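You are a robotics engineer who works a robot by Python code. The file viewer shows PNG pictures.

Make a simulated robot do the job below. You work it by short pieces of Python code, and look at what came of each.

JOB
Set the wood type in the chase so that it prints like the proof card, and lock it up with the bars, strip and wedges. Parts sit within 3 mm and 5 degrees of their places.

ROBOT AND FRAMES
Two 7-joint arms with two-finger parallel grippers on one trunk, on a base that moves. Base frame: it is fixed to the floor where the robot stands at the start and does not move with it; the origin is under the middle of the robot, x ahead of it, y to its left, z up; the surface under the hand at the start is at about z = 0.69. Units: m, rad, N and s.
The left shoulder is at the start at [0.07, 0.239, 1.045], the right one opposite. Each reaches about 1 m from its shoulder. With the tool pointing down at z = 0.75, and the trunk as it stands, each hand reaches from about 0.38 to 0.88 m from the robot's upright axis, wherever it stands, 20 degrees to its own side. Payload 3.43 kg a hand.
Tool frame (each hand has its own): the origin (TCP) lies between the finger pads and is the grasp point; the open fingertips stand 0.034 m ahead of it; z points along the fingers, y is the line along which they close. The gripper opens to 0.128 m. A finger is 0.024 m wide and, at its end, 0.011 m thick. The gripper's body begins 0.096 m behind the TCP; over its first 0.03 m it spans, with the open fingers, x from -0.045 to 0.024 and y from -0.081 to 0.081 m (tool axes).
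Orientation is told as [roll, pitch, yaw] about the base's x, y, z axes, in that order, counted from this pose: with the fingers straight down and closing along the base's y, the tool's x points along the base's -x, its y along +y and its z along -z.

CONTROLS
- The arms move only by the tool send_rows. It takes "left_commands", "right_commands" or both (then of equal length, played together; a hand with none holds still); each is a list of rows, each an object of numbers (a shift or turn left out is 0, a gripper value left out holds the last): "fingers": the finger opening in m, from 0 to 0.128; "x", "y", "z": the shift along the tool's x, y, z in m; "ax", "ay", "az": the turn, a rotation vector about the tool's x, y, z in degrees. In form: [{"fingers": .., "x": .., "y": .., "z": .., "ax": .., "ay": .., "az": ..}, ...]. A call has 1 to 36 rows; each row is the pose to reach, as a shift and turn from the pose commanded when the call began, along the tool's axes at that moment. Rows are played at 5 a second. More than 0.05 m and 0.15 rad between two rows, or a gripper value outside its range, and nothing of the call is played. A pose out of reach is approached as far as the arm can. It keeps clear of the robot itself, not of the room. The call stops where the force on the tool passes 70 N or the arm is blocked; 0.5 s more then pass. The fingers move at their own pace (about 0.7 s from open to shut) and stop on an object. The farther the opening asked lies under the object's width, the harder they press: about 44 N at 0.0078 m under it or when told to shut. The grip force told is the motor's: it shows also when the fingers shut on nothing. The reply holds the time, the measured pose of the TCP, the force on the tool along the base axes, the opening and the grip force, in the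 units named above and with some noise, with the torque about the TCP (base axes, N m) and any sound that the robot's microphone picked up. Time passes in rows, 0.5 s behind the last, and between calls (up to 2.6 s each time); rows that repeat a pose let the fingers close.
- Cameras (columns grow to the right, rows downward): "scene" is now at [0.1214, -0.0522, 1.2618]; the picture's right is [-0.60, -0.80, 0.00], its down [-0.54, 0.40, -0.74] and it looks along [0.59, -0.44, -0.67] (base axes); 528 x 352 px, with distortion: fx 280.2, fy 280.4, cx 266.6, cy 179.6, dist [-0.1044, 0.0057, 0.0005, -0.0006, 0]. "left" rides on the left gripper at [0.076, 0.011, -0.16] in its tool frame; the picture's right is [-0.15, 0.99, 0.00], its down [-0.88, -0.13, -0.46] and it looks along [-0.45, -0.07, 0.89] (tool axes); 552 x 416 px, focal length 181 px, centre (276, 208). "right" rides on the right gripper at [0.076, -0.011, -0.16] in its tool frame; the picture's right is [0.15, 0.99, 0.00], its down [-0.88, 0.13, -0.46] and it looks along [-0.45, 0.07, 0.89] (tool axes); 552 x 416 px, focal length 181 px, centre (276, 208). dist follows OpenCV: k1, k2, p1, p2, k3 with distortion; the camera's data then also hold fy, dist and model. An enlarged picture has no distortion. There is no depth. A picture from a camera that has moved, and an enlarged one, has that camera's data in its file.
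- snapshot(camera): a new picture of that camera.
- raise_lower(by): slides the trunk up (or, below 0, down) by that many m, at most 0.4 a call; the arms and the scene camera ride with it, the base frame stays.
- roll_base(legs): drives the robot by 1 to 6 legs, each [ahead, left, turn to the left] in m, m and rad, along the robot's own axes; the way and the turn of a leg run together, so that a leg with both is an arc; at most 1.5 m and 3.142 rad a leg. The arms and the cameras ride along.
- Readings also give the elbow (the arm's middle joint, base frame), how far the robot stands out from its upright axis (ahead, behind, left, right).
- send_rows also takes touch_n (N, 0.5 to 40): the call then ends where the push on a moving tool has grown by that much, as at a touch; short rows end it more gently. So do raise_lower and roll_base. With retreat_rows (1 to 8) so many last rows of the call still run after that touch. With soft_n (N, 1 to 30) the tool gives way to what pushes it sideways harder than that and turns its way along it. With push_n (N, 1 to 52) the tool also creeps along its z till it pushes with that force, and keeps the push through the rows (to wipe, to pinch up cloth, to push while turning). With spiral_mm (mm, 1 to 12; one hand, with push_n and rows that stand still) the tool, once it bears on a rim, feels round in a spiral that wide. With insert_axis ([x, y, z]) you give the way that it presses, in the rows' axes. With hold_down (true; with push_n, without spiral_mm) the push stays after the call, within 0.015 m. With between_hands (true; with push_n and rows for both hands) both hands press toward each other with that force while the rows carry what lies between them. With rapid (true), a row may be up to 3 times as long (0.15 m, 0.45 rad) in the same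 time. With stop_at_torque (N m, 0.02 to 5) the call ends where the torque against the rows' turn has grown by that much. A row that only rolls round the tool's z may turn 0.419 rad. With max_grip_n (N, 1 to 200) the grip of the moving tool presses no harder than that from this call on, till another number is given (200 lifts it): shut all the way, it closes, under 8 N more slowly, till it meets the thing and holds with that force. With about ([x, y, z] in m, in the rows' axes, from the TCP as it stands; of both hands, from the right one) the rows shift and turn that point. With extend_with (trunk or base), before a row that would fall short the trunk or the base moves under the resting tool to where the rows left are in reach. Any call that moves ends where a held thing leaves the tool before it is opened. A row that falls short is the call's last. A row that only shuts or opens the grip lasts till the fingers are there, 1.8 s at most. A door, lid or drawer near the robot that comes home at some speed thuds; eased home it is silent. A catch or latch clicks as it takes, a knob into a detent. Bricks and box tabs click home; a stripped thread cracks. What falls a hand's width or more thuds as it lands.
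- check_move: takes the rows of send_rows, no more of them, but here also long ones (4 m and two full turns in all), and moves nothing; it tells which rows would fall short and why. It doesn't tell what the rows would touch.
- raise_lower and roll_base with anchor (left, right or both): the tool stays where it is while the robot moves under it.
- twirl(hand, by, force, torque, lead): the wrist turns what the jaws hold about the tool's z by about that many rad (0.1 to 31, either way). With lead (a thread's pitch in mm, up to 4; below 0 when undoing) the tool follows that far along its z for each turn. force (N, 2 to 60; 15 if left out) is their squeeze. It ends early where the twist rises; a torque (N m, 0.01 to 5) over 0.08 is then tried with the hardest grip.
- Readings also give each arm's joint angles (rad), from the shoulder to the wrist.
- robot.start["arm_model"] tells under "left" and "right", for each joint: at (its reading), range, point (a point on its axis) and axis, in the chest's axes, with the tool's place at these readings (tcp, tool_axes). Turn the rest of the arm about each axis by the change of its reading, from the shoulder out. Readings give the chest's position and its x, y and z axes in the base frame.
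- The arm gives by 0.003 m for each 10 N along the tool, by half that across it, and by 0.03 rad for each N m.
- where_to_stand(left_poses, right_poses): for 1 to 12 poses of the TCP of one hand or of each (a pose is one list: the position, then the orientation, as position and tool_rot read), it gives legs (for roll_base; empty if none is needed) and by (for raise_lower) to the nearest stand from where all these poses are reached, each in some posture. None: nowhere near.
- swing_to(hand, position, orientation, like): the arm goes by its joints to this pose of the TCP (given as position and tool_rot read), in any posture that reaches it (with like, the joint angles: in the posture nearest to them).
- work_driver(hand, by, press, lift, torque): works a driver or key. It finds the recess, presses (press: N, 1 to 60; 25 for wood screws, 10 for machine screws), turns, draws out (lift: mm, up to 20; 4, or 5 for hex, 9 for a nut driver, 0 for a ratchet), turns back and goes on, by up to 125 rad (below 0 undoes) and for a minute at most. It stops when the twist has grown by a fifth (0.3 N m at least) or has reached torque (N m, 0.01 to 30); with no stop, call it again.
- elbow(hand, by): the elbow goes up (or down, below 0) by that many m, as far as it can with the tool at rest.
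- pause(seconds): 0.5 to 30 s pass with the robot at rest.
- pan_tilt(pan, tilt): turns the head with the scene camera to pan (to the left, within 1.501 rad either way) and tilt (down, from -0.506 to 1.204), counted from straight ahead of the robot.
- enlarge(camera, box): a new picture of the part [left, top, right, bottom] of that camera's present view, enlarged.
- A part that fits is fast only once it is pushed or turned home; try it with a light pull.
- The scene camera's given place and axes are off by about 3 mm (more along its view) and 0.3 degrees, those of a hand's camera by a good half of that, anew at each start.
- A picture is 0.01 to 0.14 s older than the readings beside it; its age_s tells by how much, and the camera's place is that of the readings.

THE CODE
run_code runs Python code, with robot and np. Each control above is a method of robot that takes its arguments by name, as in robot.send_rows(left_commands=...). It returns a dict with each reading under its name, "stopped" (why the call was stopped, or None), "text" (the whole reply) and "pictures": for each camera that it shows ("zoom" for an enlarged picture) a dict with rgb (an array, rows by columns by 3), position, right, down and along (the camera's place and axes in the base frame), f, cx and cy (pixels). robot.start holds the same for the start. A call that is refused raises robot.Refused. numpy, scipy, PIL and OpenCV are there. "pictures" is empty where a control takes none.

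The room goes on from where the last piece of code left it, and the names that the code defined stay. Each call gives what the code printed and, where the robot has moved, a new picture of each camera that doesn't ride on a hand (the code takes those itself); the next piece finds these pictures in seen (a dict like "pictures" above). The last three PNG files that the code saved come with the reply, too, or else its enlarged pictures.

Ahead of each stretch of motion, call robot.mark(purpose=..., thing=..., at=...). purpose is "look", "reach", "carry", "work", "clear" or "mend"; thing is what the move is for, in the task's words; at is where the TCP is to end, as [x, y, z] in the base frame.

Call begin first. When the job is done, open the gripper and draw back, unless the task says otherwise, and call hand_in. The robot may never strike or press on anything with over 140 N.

Request:
begin()

```text
The code runs in /workdir/runs/start0.
t: 0.0
left_position: [0.6337, -0.0226, 1.0385]
left_tool_rot: [0.001, 0.001, 0.0]
left_wrist_force: [0.5, 0.3, 0.6]
left_torque: [0.01, 0.01, 0.0]
left_grip_width: 0.1278
left_finger_force: 0.1
left_joint angles: [1.824, 0.124, -1.323, 1.255, -1.41, 1.906, -1.951]
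left_elbow: [0.4822, 0.2602, 1.1601]
right_position: [0.3862, -0.4613, 1.0162]
right_tool_rot: [0.002, 0.003, 0.001]
right_wrist_force: [0.3, -0.5, 0.0]
right_torque: [-0.01, 0.0, 0.03]
right_grip_width: 0.128
right_finger_force: 0.1
right_joint angles: [0.066, 1.991, 0.248, 2.128, -1.051, 1.599, -2.539]
right_elbow: [0.0906, -0.6289, 1.2284]
trunk travel left (down, up): [-0.525, 0.415]
robot x, y, heading: [-0.0004, -0.0008, 0.002]
stands out: [0.686, 0.299, 0.338, 0.716]
chest position: [0.0027, -0.0012, 1.0435]
chest axes: [[1.0, 0.0, -0.0034], [0.0, 1.0, 0.0019], [0.0034, -0.0019, 1.0]]
head pan, tilt: [-0.639, 0.733]
at 0 s; pictures: scene
```

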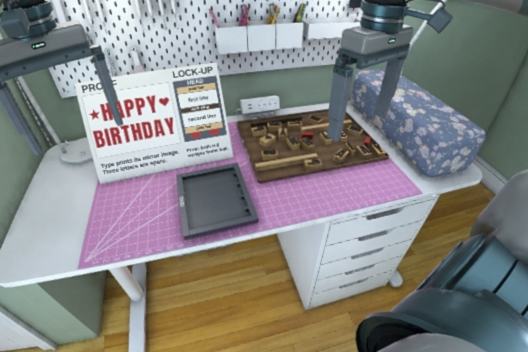

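```python
from PIL import Image
import cv2, json
print(robot.start.keys())
print({k:v for k,v in robot.start['pictures']['scene'].items() if k!='rgb'})
def save(p,name,scale=1):
    im=Image.fromarray(p['rgb'])
    if scale!=1: im=im.resize((int(im.width*scale),int(im.height*scale)),Image.LANCZOS)
    im.save(name)
r=robot.enlarge(camera='scene',box=[70,55,240,190]); p=r['pictures']['zoom']; print(p['rgb'].shape,{k:v for k,v in p.items() if k!='rgb'}); save(p,'a.png')
r=robot.enlarge(camera='scene',box=[230,100,400,190]); p=r['pictures']['zoom']; save(p,'b.png')
r=robot.enlarge(camera='scene',box=[160,150,280,250]); p=r['pictures']['zoom']; save(p,'c.png')
print(r['text'])
```

```text
dict_keys(['stopped', 'text', 't', 'left_position', 'left_tool_rot', 'left_wrist_force', 'left_torque', 'left_grip_width', 'left_finger_force', 'left_joint angles', 'left_elbow', 'right_position', 'right_tool_rot', 'right_wrist_force', 'right_torque', 'right_grip_width', 'right_finger_force', 'right_joint angles', 'right_elbow', 'trunk travel left (down, up)', 'robot x, y, heading', 'stands out', 'chest position', 'chest axes', 'head pan, tilt', 'pictures', 'arm_model'])
{'position': array([ 0.1214, -0.0522,  1.2618]), 'right': array([-5.956e-01, -8.033e-01,  5.000e-04]), 'down': array([-0.5401,  0.4   , -0.7405]), 'along': array([ 0.5946, -0.4413, -0.6721]), 'f': 280.2, 'cx': 266.6, 'cy': 179.6, 'fy': 280.4, 'dist': array([-0.1044,  0.0057,  0.0005, -0.0006,  0.    ]), 'model': 'radial', 'age_s': 0.02}
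(354, 528, 3) {'position': array([ 0.1214, -0.0522,  1.2618]), 'right': array([-5.956e-01, -8.033e-01,  5.000e-04]), 'down': array([-0.5401,  0.4   , -0.7405]), 'along': array([ 0.5946, -0.4413, -0.6721]), 'f': 677.1, 'cx': 554.3, 'cy': 327.6, 'age_s': 0.02}
3.48 times; it has an f, cx and cy of its own
at 0 s; pictures: a.png, b.png, c.png
```

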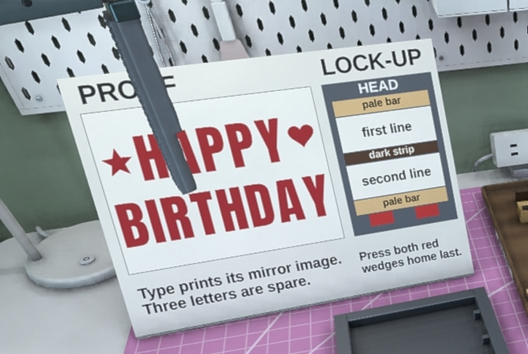

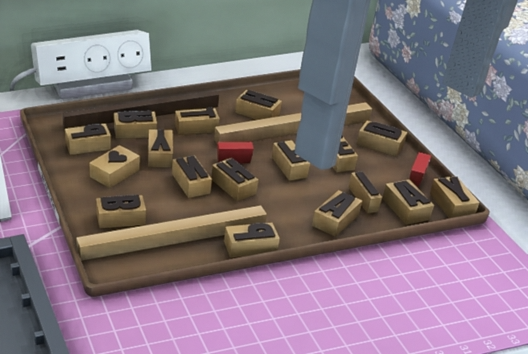

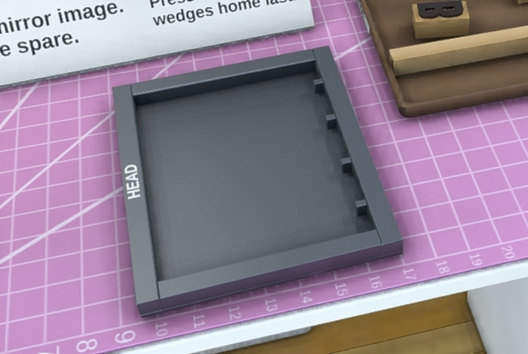

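```python
S0=robot.start['pictures']['scene']
r=robot.snapshot(camera='left'); L0=r['pictures']['left']; save(L0,'a.png',2)
r=robot.snapshot(camera='right'); R0=r['pictures']['right']; save(R0,'b.png',2)
for p in (L0,R0): print({k:v for k,v in p.items() if k!='rgb'})
save(S0,'c.png',2)
print(json.dumps(robot.start['arm_model'],default=lambda a:np.round(a,4).tolist()))
```

```text
{'position': array([ 0.5592, -0.0121,  1.1984]), 'right': array([0.1465, 0.9892, 0.0012]), 'down': array([ 0.8815, -0.1311,  0.4536]), 'along': array([ 0.4489, -0.0654, -0.8912]), 'f': 180.8, 'cx': 276.0, 'cy': 208.0, 'age_s': 0.05}
{'position': array([ 0.3109, -0.4732,  1.1751]), 'right': array([-0.147 ,  0.9892,  0.0021]), 'down': array([0.8812, 0.1299, 0.4545]), 'along': array([ 0.4492,  0.0686, -0.8908]), 'f': 180.8, 'cx': 276.0, 'cy': 208.0, 'age_s': 0.051}
{"left": {"at": [1.82317, 0.12322, -1.32261, 1.25542, -1.4104, 1.9066, -1.95075], "range": [[-1.15192, 2.96706], [-0.40143, 2.56563], [-2.56563, 2.56563], [0.03491, 2.51327], [-2.86234, 2.86234], [-2.00713, 2.00713], [-3.00197, 3.00197]], "point": [[0.0664, 0.1653, 0.0003], [0.0664, 0.2414, 0.0001], [0.1898, 0.2573, 0.0324], [0.4795, 0.2629, 0.1164], [0.5462, 0.1821, 0.1575], [0.6259, -0.0184, 0.2339], [0.6263, -0.0185, 0.1789]], "axis": [[0.0, -1.0, 0.0019], [-0.253, 0.0018, 0.9675], [-0.9601, -0.1233, -0.2509], [0.2745, -0.2456, -0.9297], [-0.3482, 0.8758, -0.3341], [0.9287, 0.3709, 0.0044], [-0.0059, 0.0029, 1.0]], "slides": [false, false, false, false, false, false, false], "tcp": [0.6273, -0.019, -0.0021], "tool_axes": [[-1.0, 0.0, -0.0059], [0.0, 1.0, -0.0029], [0.0059, -0.0029, -1.0]]}, "right": {"at": [0.0665, 1.99055, 0.24749, 2.12668, -1.05121, 1.59872, -2.53998], "range": [[-1.15192, 2.96706], [-0.40143, 2.56563], [-2.56563,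 2.56563], [0.03491, 2.51327], [-2.86234, 2.86234], [-2.00713, 2.00713], [-3.00197, 3.00197]], "point": [[0.0664, -0.1613, 0.0009], [0.0664, -0.2374, 0.001], [0.0628, -0.3547, 0.0535], [0.0853, -0.625, 0.1855], [0.1896, -0.5876, 0.2052], [0.378, -0.4578, 0.2123], [0.3783, -0.4579, 0.1573]], "axis": [[0.0, -1.0, 0.0019], [-0.9976, -0.0001, -0.0698], [-0.0285, -0.9124, 0.4083], [-0.3061, 0.3968, 0.8653], [0.8233, 0.5668, 0.0314], [-0.5669, 0.8238, -0.0046], [0.0055, -0.0018, -1.0]], "slides": [false, false, false, false, false, false, false], "tcp": [0.3793, -0.4583, -0.0237], "tool_axes": [[-1.0, -0.0012, -0.0055], [-0.0012, 1.0, -0.0018], [0.0055, -0.0018, -1.0]]}}
at 0 s; pictures: a.png, b.png, c.png
```

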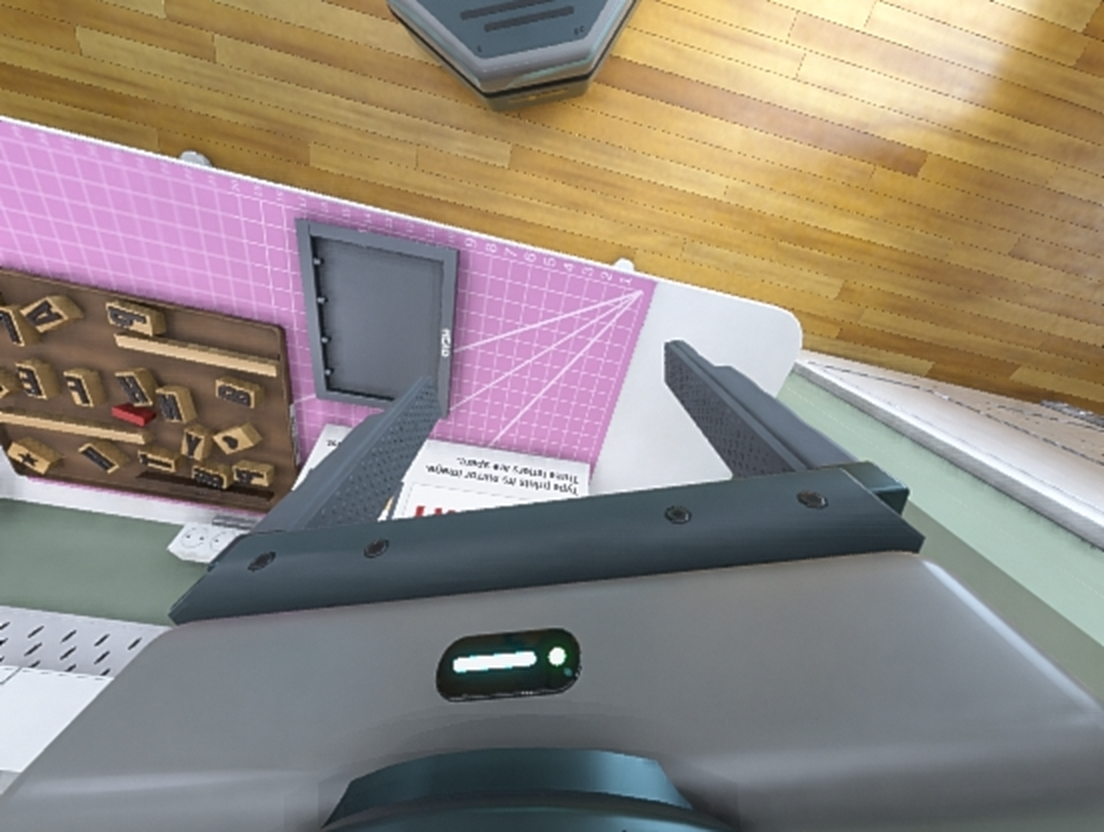

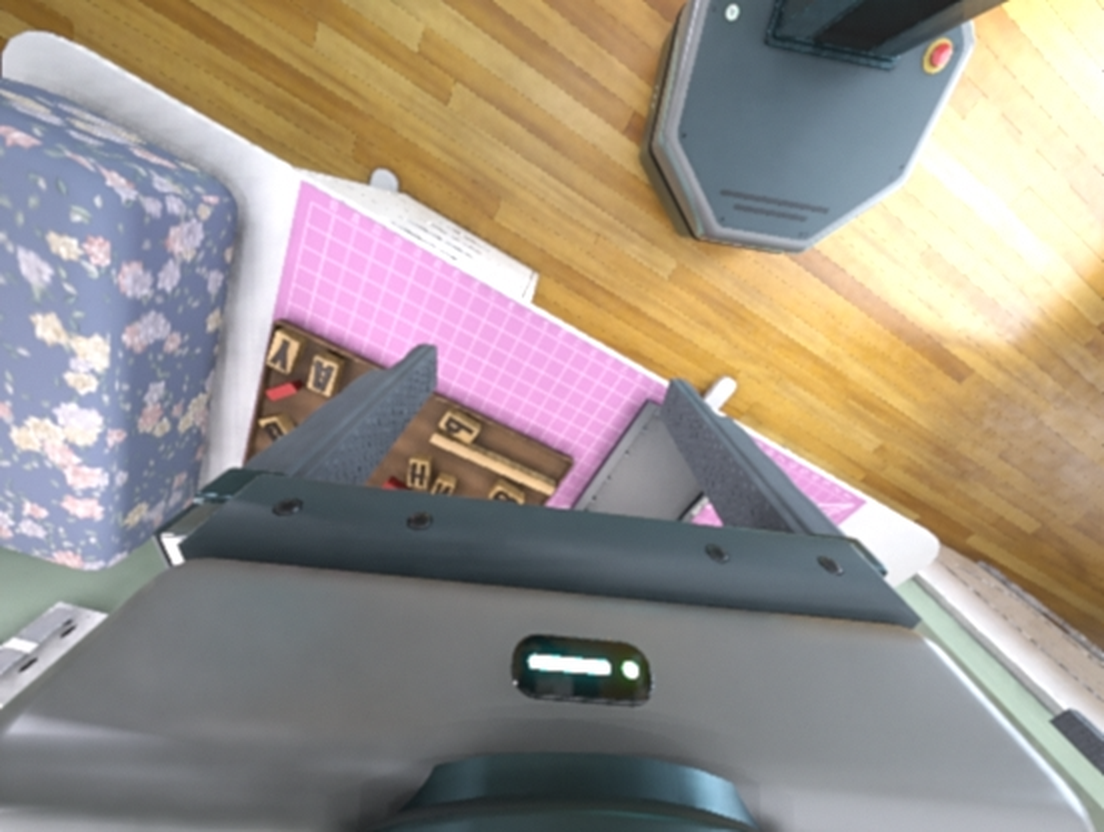

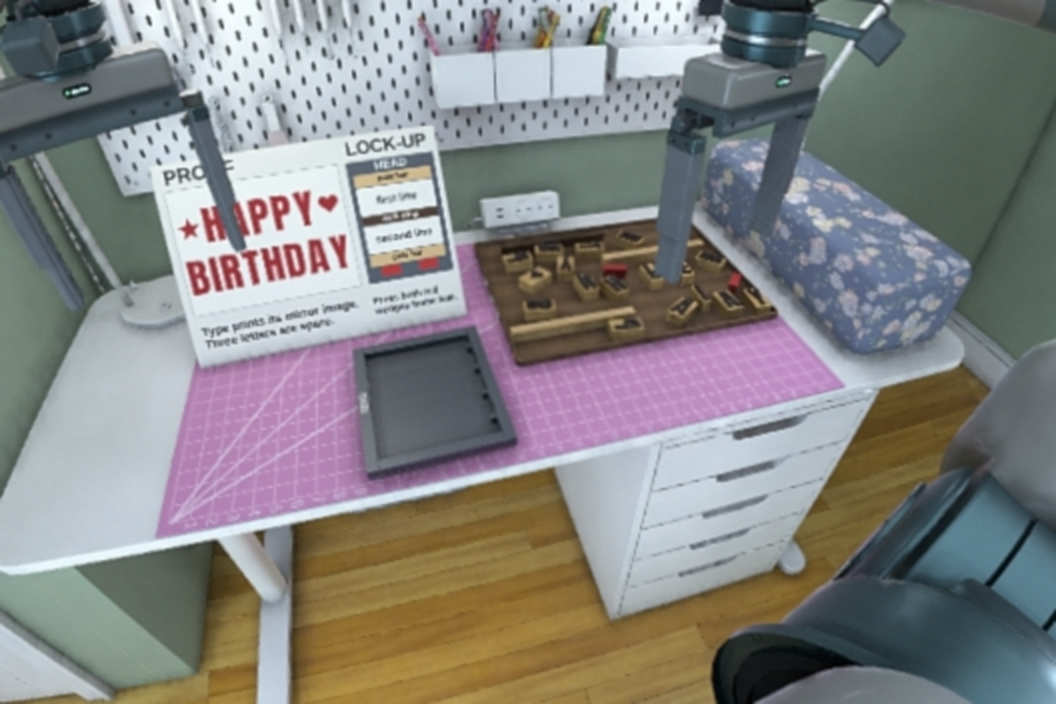

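```python
def proj(p,X):
    X=np.asarray(X,float); d=X-p['position']
    x=d@p['right']; y=d@p['down']; z=d@p['along']
    x=x/z; y=y/z
    if 'dist' in p and p.get('dist') is not None:
        k1,k2,p1,p2,k3=p['dist']; r2=x*x+y*y; k=1+k1*r2+k2*r2*r2+k3*r2**3
        x,y=x*k+2*p1*x*y+p2*(r2+2*x*x), y*k+p1*(r2+2*y*y)+2*p2*x*y
    return np.stack([p['f']*x+p['cx'],p.get('fy',p['f'])*y+p['cy']],-1)
def ray(p,uv):
    u,v=uv
    x=(u-p['cx'])/p['f']; y=(v-p['cy'])/p.get('fy',p['f'])
    if 'dist' in p and p.get('dist') is not None:
        q=cv2.undistortPoints(np.array([[[x,y]]],float),np.eye(3),np.array(p['dist'],float))[0,0]; x,y=q
    d=x*p['right']+y*p['down']+p['along']; return d/np.linalg.norm(d)
def hit(p,uv,z):
    d=ray(p,uv); return p['position']+d*(z-p['position'][2])/d[2]
def tri(obs):
    A=np.zeros((3,3)); b=np.zeros(3)
    for p,uv in obs:
        d=ray(p,uv); M=np.eye(3)-np.outer(d,d); A+=M; b+=M@p['position']
    X=np.linalg.solve(A,b)
    return X,[np.round(proj(p,X)-uv,1) for p,uv in obs]
def zoom(cam,box):
    return robot.enlarge(camera=cam,box=[int(b) for b in box])['pictures']['zoom']
def tiles(cam,box,w=None,h=None):
    W,H=(528,352) if cam=='scene' else (552,416)
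    w=w or W//6; h=h or H//6
    l,t,r,b=box; out=[]
    nx=max(1,int(np.ceil((r-l-8)/(w-8)))); ny=max(1,int(np.ceil((b-t-8)/(h-8))))
    for x in np.linspace(l,max(l,r-w),nx):
        for y in np.linspace(t,max(t,b-h),ny):
            x0=min(max(0,x),W-w); y0=min(max(0,y),H-h)
            out.append(zoom(cam,[x0,y0,x0+w,y0+h]))
    return out
def ortho(ps,c,size,z,res=0.0005,ang=0.0):
    # picture up = direction ang (rad from +x), picture right = ang-90deg
    up=np.array([np.cos(ang),np.sin(ang),0]); rt=np.array([np.sin(ang),-np.cos(ang),0])
    W=int(size[0]/res); H=int(size[1]/res)
    uu,vv=np.meshgrid((np.arange(W)-W/2)*res,(np.arange(H)-H/2)*res)
    X=np.array([c[0],c[1],z])+uu[...,None]*rt-vv[...,None]*up
    acc=np.zeros((H,W,3)); ws=np.zeros((H,W))
    for p in ps:
        uv=proj(p,X).astype(np.float32); h,w=p['rgb'].shape[:2]
        m=np.minimum(np.minimum(uv[...,0],w-1-uv[...,0]),np.minimum(uv[...,1],h-1-uv[...,1])).clip(0,30)*(((X-p['position'])@p['along'])>0)
        im=cv2.remap(p['rgb'],uv[...,0]-0.5+PO,uv[...,1]-0.5+PO,cv2.INTER_CUBIC)
        acc+=im*m[...,None]; ws+=m
    img=(acc/np.maximum(ws,1e-6)[...,None]).clip(0,255).astype(np.uint8)
    def back(u,v): return np.array([c[0],c[1],z])+(u-W/2)*res*rt-(v-H/2)*res*up
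    return img,back
PO=0.0
print(hit(S0,(220,200),0.7),hit(S0,(310,140),0.7))
TS=tiles('scene',[160,95,400,250])
TL=tiles('left',[0,95,240,270])
TR=tiles('right',[115,150,380,270])
print(len(TS),len(TL),len(TR),{k:v for k,v in TS[0].items() if k!='rgb'},TS[0]['rgb'].shape,{k:v for k,v in TL[0].items() if k!='rgb'},TL[0]['rgb'].shape)
for T,n in ((TS,'a'),(TL,'b'),(TR,'c')):
    img,bk=ortho(T,(0.58,-0.42),(0.8,0.5),0.71,res=0.0006,ang=-0.45); Image.fromarray(img).save(n+'.png')
```

```text
[ 0.6277571  -0.26734185  0.7       ] [ 0.69472954 -0.66973072  0.7       ]
9 9 8 {'position': array([ 0.1214, -0.0522,  1.2618]), 'right': array([-5.956e-01, -8.033e-01,  5.000e-04]), 'down': array([-0.5401,  0.4   , -0.7405]), 'along': array([ 0.5946, -0.4413, -0.6721]), 'f': 1631.5, 'cx': 636.6, 'cy': 507.0, 'age_s': 0.02} (354, 528, 3) {'position': array([ 0.5592, -0.0121,  1.1984]), 'right': array([0.1465, 0.9892, 0.0012]), 'down': array([ 0.8815, -0.1311,  0.4536]), 'along': array([ 0.4489, -0.0654, -0.8912]), 'f': 1084.9, 'cx': 1656.0, 'cy': 679.0, 'age_s': 0.05} (416, 552, 3)
at 0 s; pictures: a.png, b.png, c.png
```

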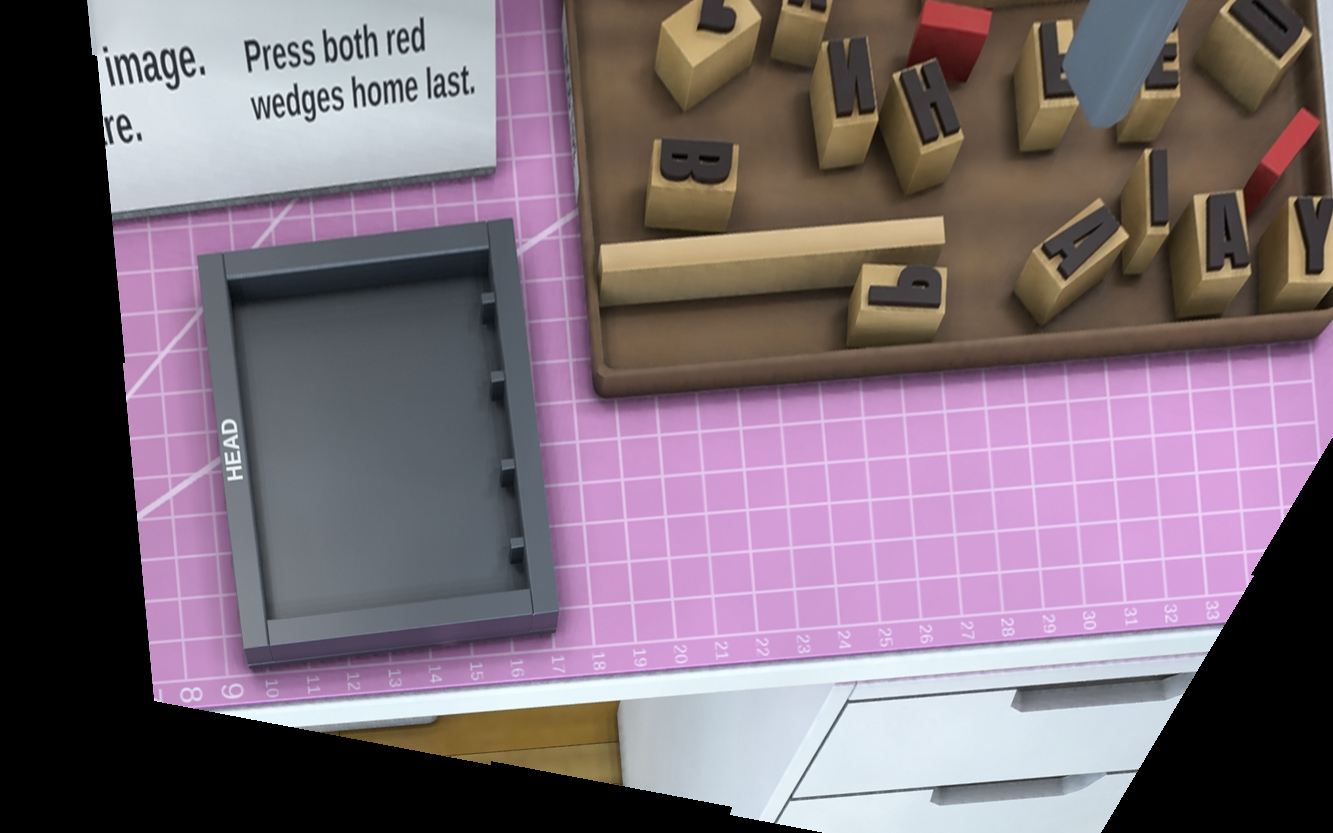

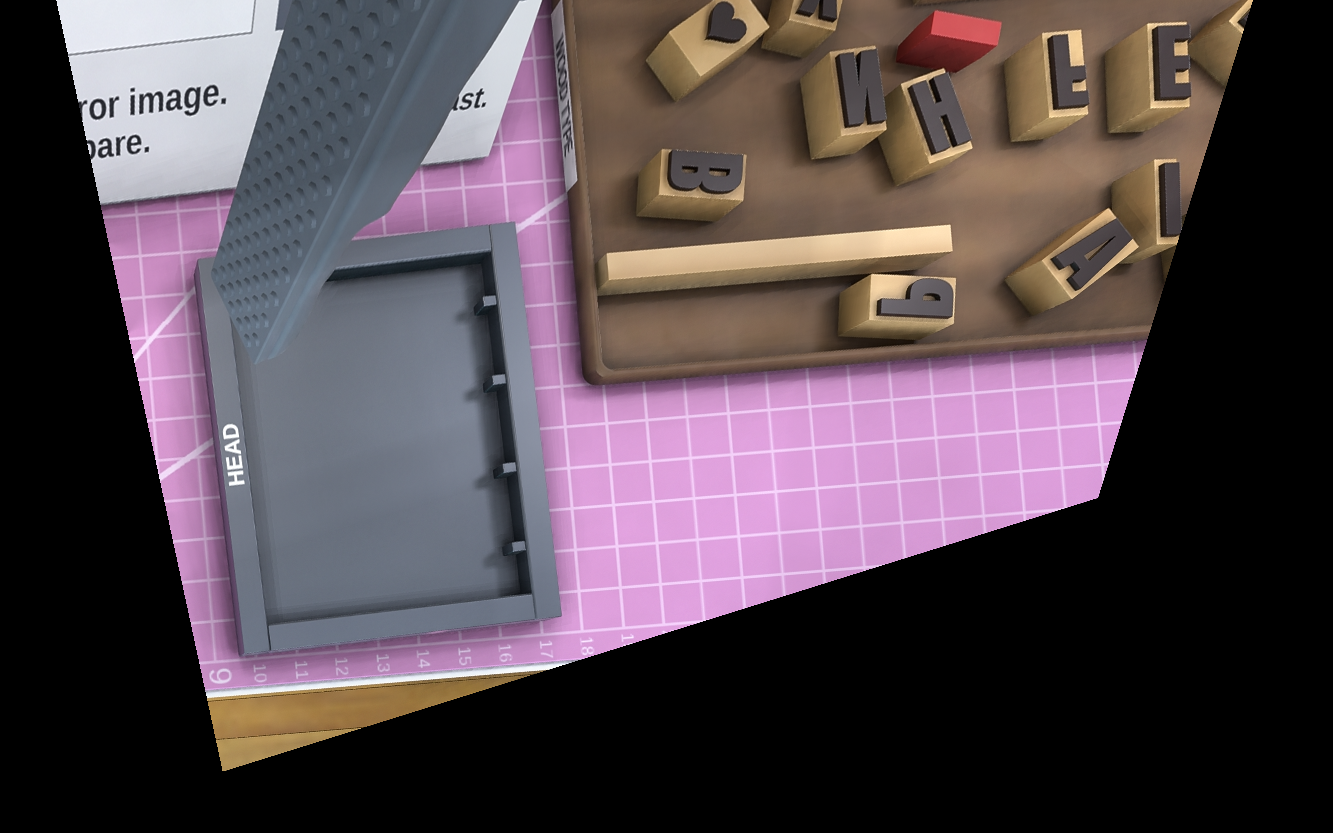

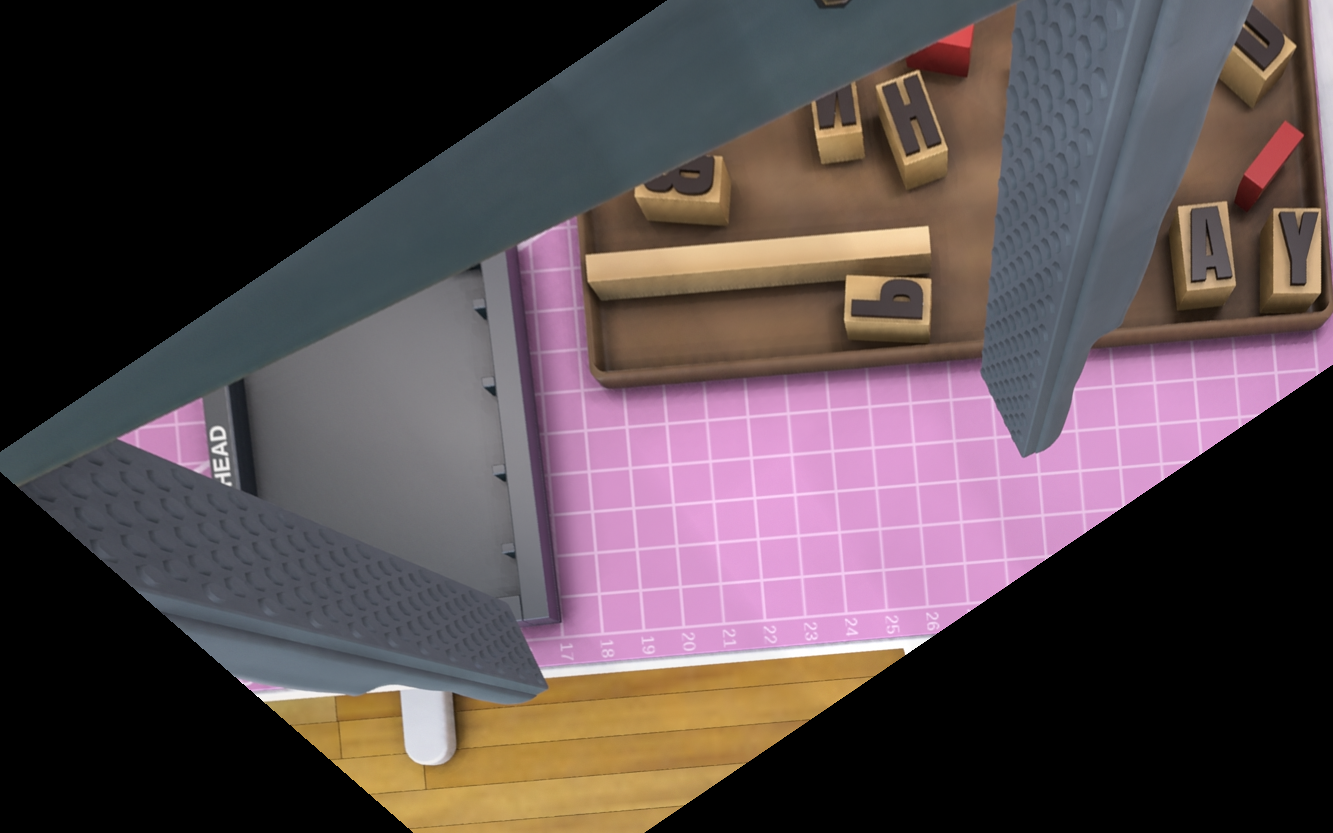

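```python
A0=-0.39
for T,n in ((TS,'a'),(TL,'b'),(TR,'c')):
    img,bk=ortho(T,(0.69,-0.68),(0.54,0.42),0.725,res=0.0004,ang=A0); Image.fromarray(img).save(n+'.png')
```

```text
at 0 s; pictures: a.png, b.png, c.png
```

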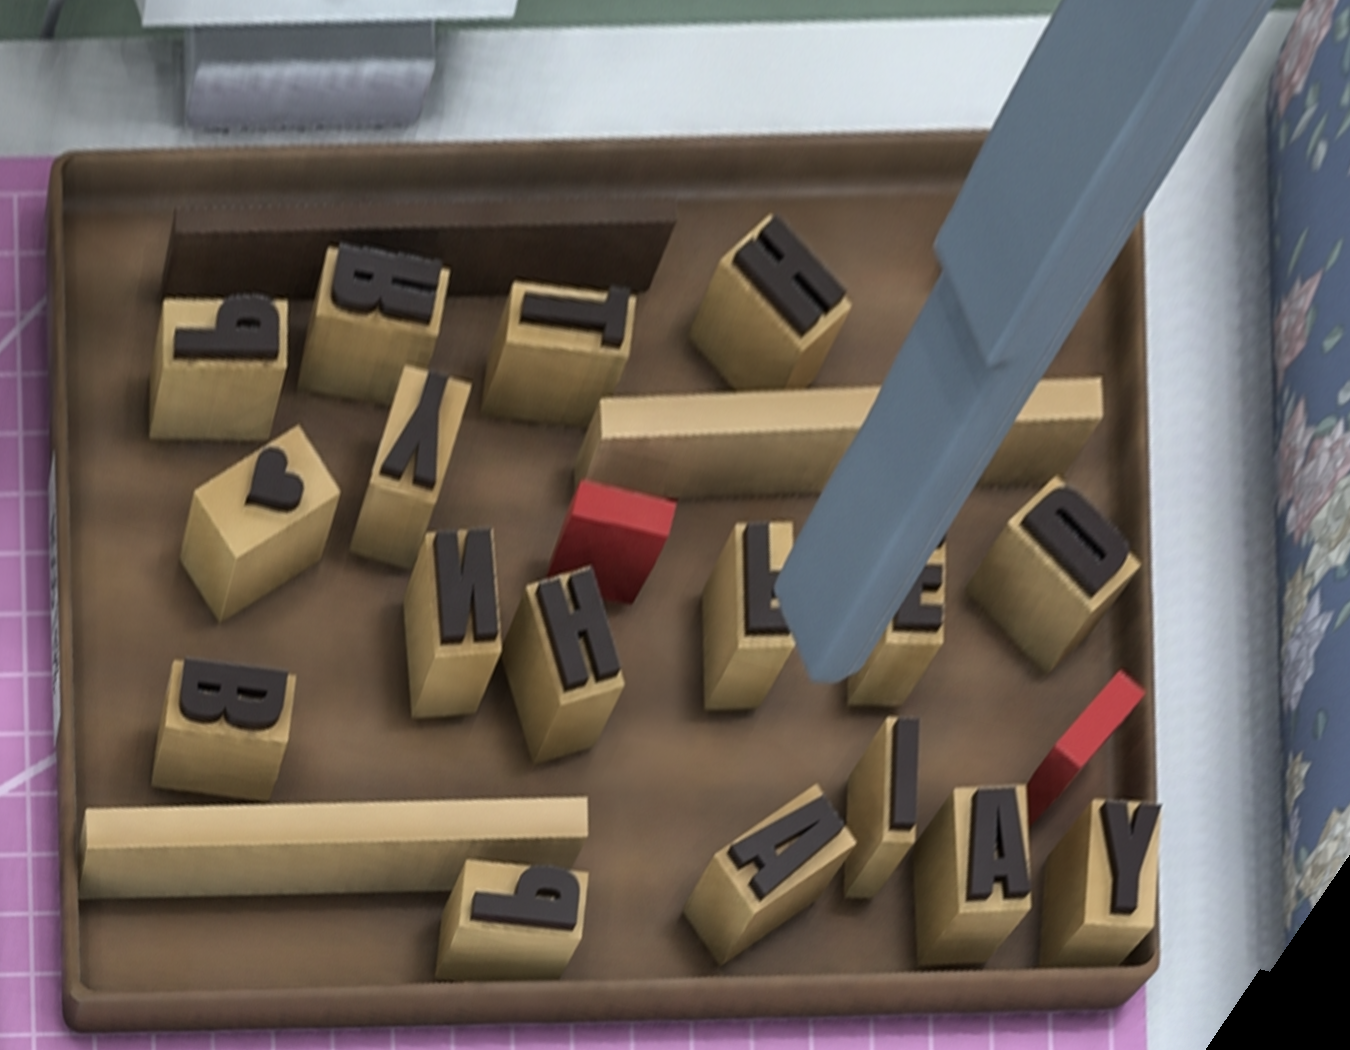

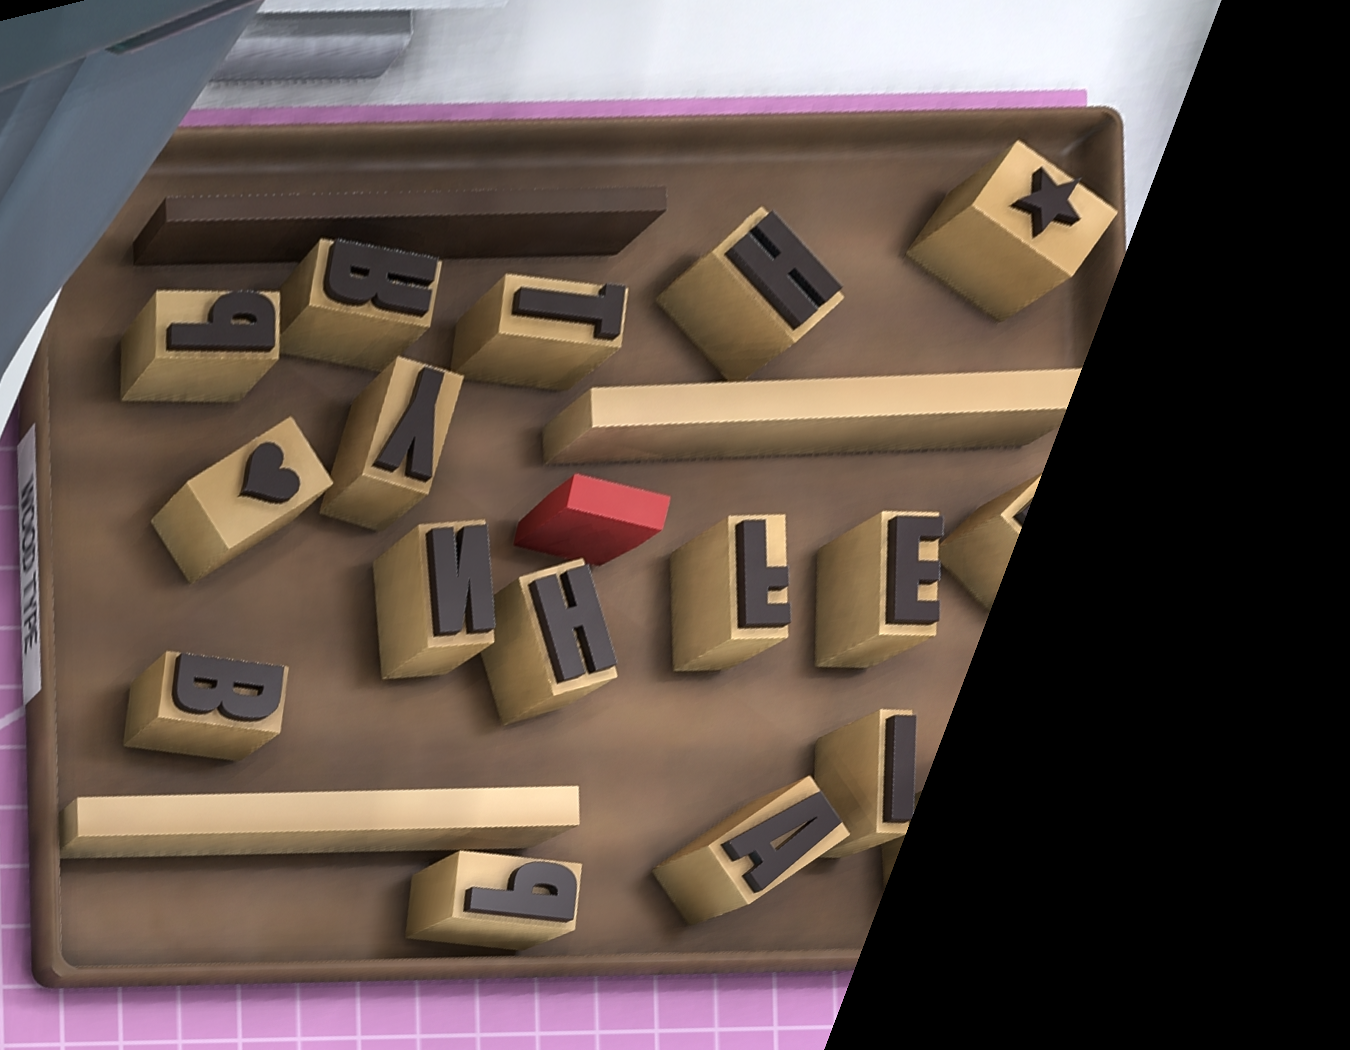

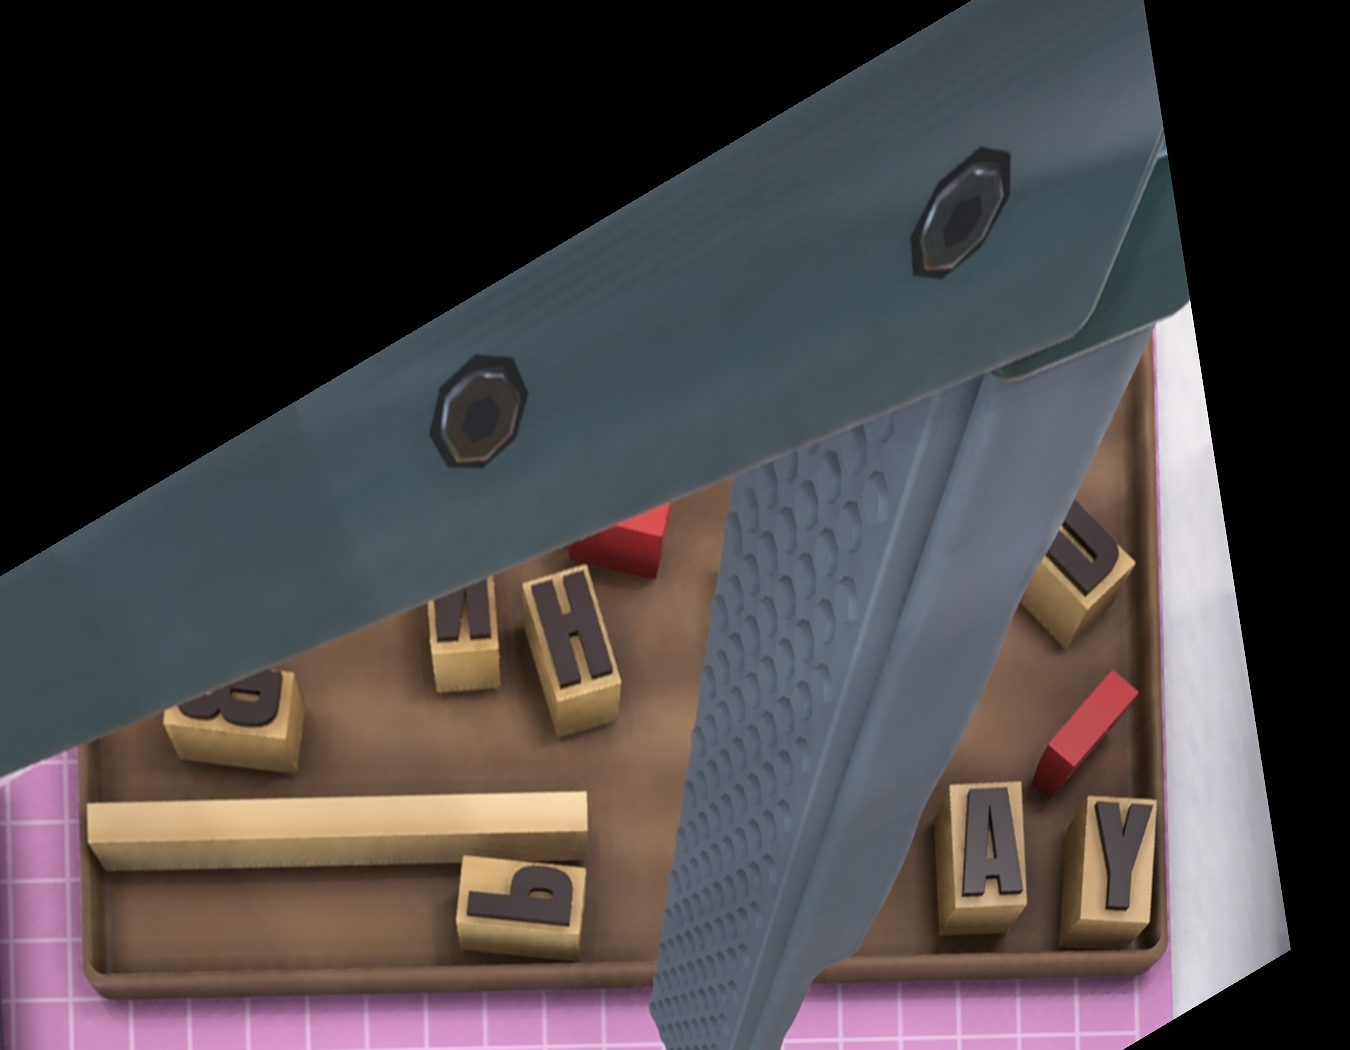

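```python
_,bk=ortho(TS[:1],(0.69,-0.68),(0.54,0.42),0.725,res=0.0004,ang=A0)
CP={'s':S0['position'],'l':L0['position'],'r':R0['position']}
def tri2(bk,**o):
    A=np.zeros((3,3)); b=np.zeros(3); Ms=[]
    for k,uv in o.items():
        d=bk(*uv)-CP[k]; d/=np.linalg.norm(d); M=np.eye(3)-np.outer(d,d); A+=M; b+=M@CP[k]; Ms.append((M,CP[k]))
    X=np.linalg.solve(A,b); return np.round(X,4),[round(np.linalg.norm(M@(X-c))*1000,1) for M,c in Ms]
print('bar',tri2(bk,s=(86,808),l=(77,797),r=(87,803)),tri2(bk,s=(588,797),l=(578,786),r=(586,791)))
print('P2',tri2(bk,s=(467,859),l=(461,851),r=(463,855)),tri2(bk,s=(588,871),l=(582,863),r=(585,867)))
print('P2 bottom',tri2(bk,s=(436,978),l=(406,934),r=(457,945)))
print('H2',tri2(bk,s=(590,566),l=(583,559),r=(587,565)))
print('H2 bottom',tri2(bk,s=(538,762),l=(504,725),r=(561,738)))
print('wedge',tri2(bk,s=(676,502),l=(670,495)),tri2(bk,s=(1146,691),r=(1138,692)))
print('strip',tri2(bk,s=(677,201),l=(666,187)))
_,bk2=ortho(TS[:1],(0.58,-0.42),(0.8,0.5),0.71,res=0.0006,ang=-0.45)
print('chase',tri2(bk2,s=(558,611),l=(561,616)),tri2(bk2,s=(512,218),l=(515,222)),tri2(bk2,s=(244,648),l=(250,652)))
for T,n in ((TS,'a'),(TL,'b'),(TR,'c')):
    img,_=ortho(T,(0.615,-0.255),(0.26,0.30),0.714,res=0.00025,ang=A0); Image.fromarray(img).save(n+'.png')
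```

```text
bar (array([ 0.6801, -0.4208,  0.7209]), [np.float64(1.5), np.float64(1.2), np.float64(1.1)]) (array([ 0.6075, -0.6091,  0.7211]), [np.float64(1.9), np.float64(1.1), np.float64(1.3)])
P2 (array([ 0.601 , -0.5529,  0.7233]), [np.float64(1.7), np.float64(1.1), np.float64(1.2)]) (array([ 0.5782, -0.5964,  0.7229]), [np.float64(1.5), np.float64(1.0), np.float64(1.1)])
P2 bottom (array([ 0.5789, -0.5402,  0.7038]), [np.float64(2.9), np.float64(1.7), np.float64(2.0)])
H2 (array([ 0.6909, -0.6435,  0.7227]), [np.float64(1.5), np.float64(1.1), np.float64(1.2)])
H2 bottom (array([ 0.6446, -0.6135,  0.7028]), [np.float64(2.1), np.float64(1.3), np.float64(1.5)])
wedge (array([ 0.7032, -0.6892,  0.7204]), [np.float64(0.0), np.float64(0.0)]) (array([ 0.5544, -0.8227,  0.7294]), [np.float64(0.9), np.float64(0.9)])
strip (array([ 0.8213, -0.7416,  0.716 ]), [np.float64(0.1), np.float64(0.1)])
chase (array([ 0.5003, -0.3085,  0.7142]), [np.float64(0.1), np.float64(0.1)]) (array([ 0.7233, -0.386 ,  0.7138]), [np.float64(0.0), np.float64(0.0)]) (array([ 0.5613, -0.1314,  0.7151]), [np.float64(0.8), np.float64(0.8)])
at 0 s; pictures: a.png, b.png, c.png
```

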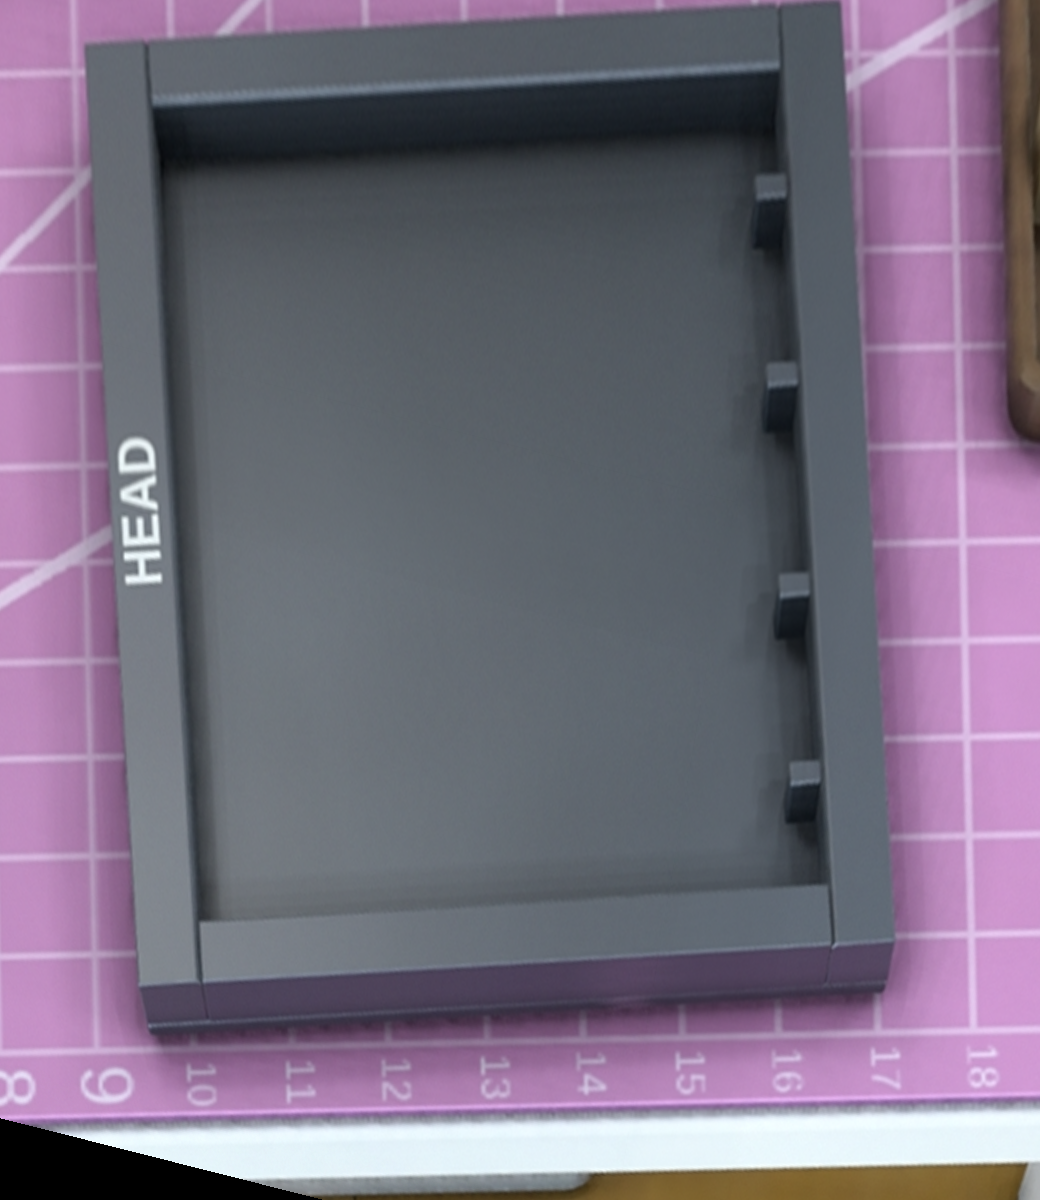

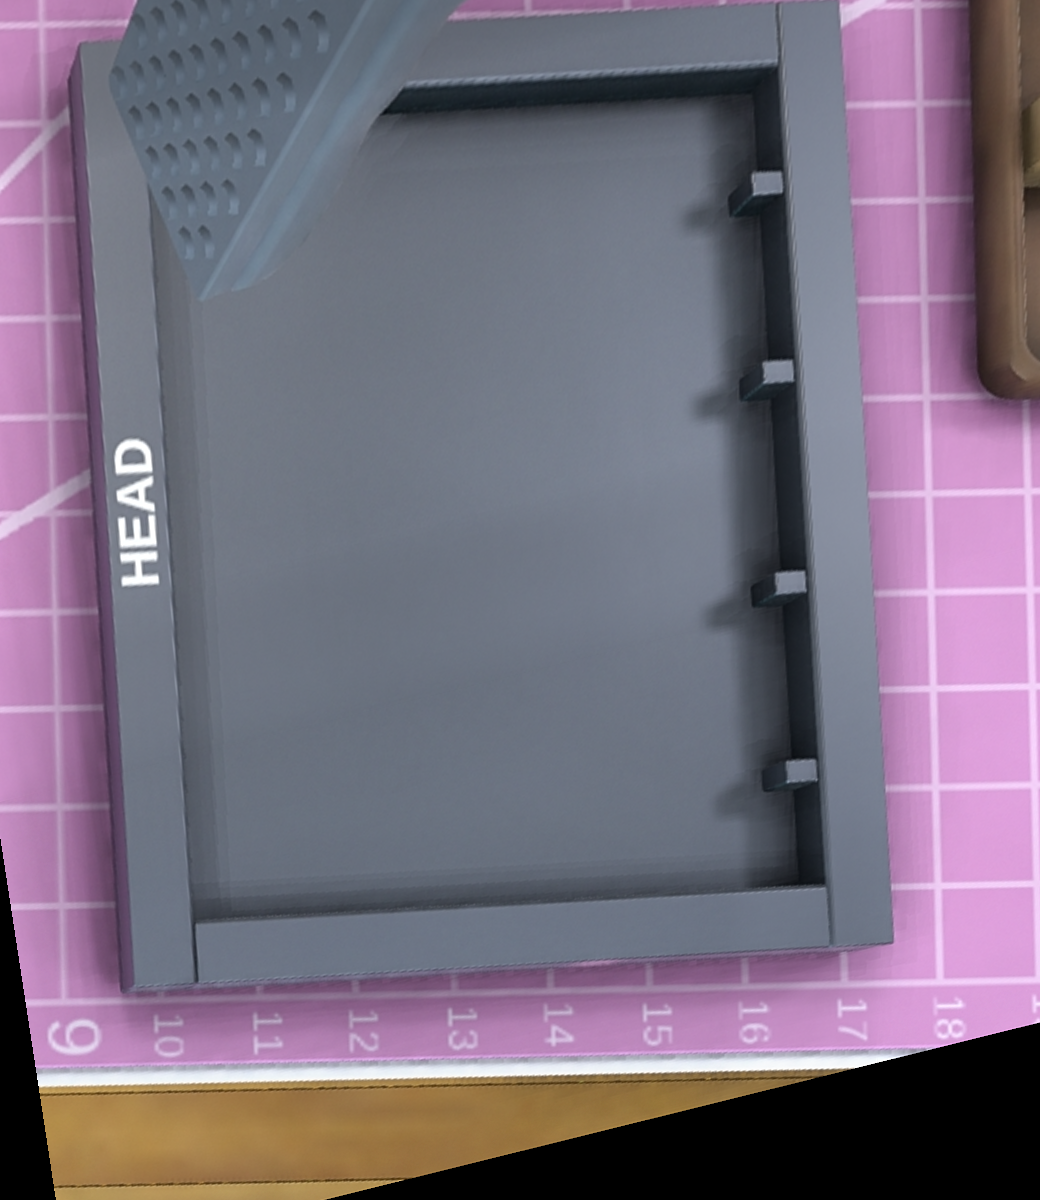

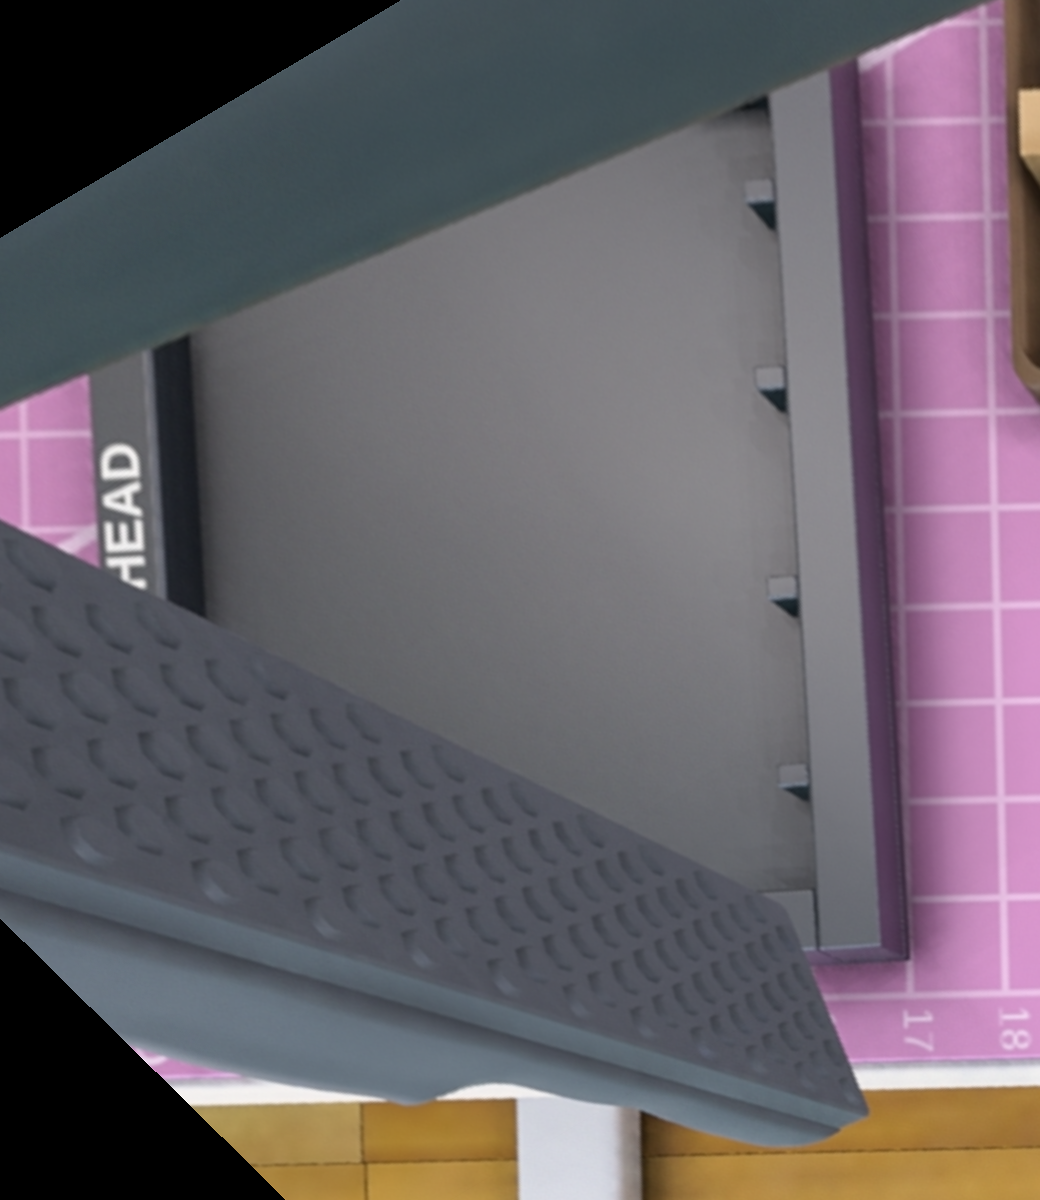

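```python
TS=tiles('scene',[75,95,430,275])
TL=tiles('left',[0,55,335,275])
TR=tiles('right',[115,85,440,270])
for T,n in ((TS,'a'),(TL,'b'),(TR,'c')):
    img,bkm=ortho(T,(0.64,-0.38),(1.0,0.62),0.69,res=0.00075,ang=A0+0.017); Image.fromarray(img).save(n+'.png')
```

```text
at 0 s; pictures: a.png, b.png, c.png
```

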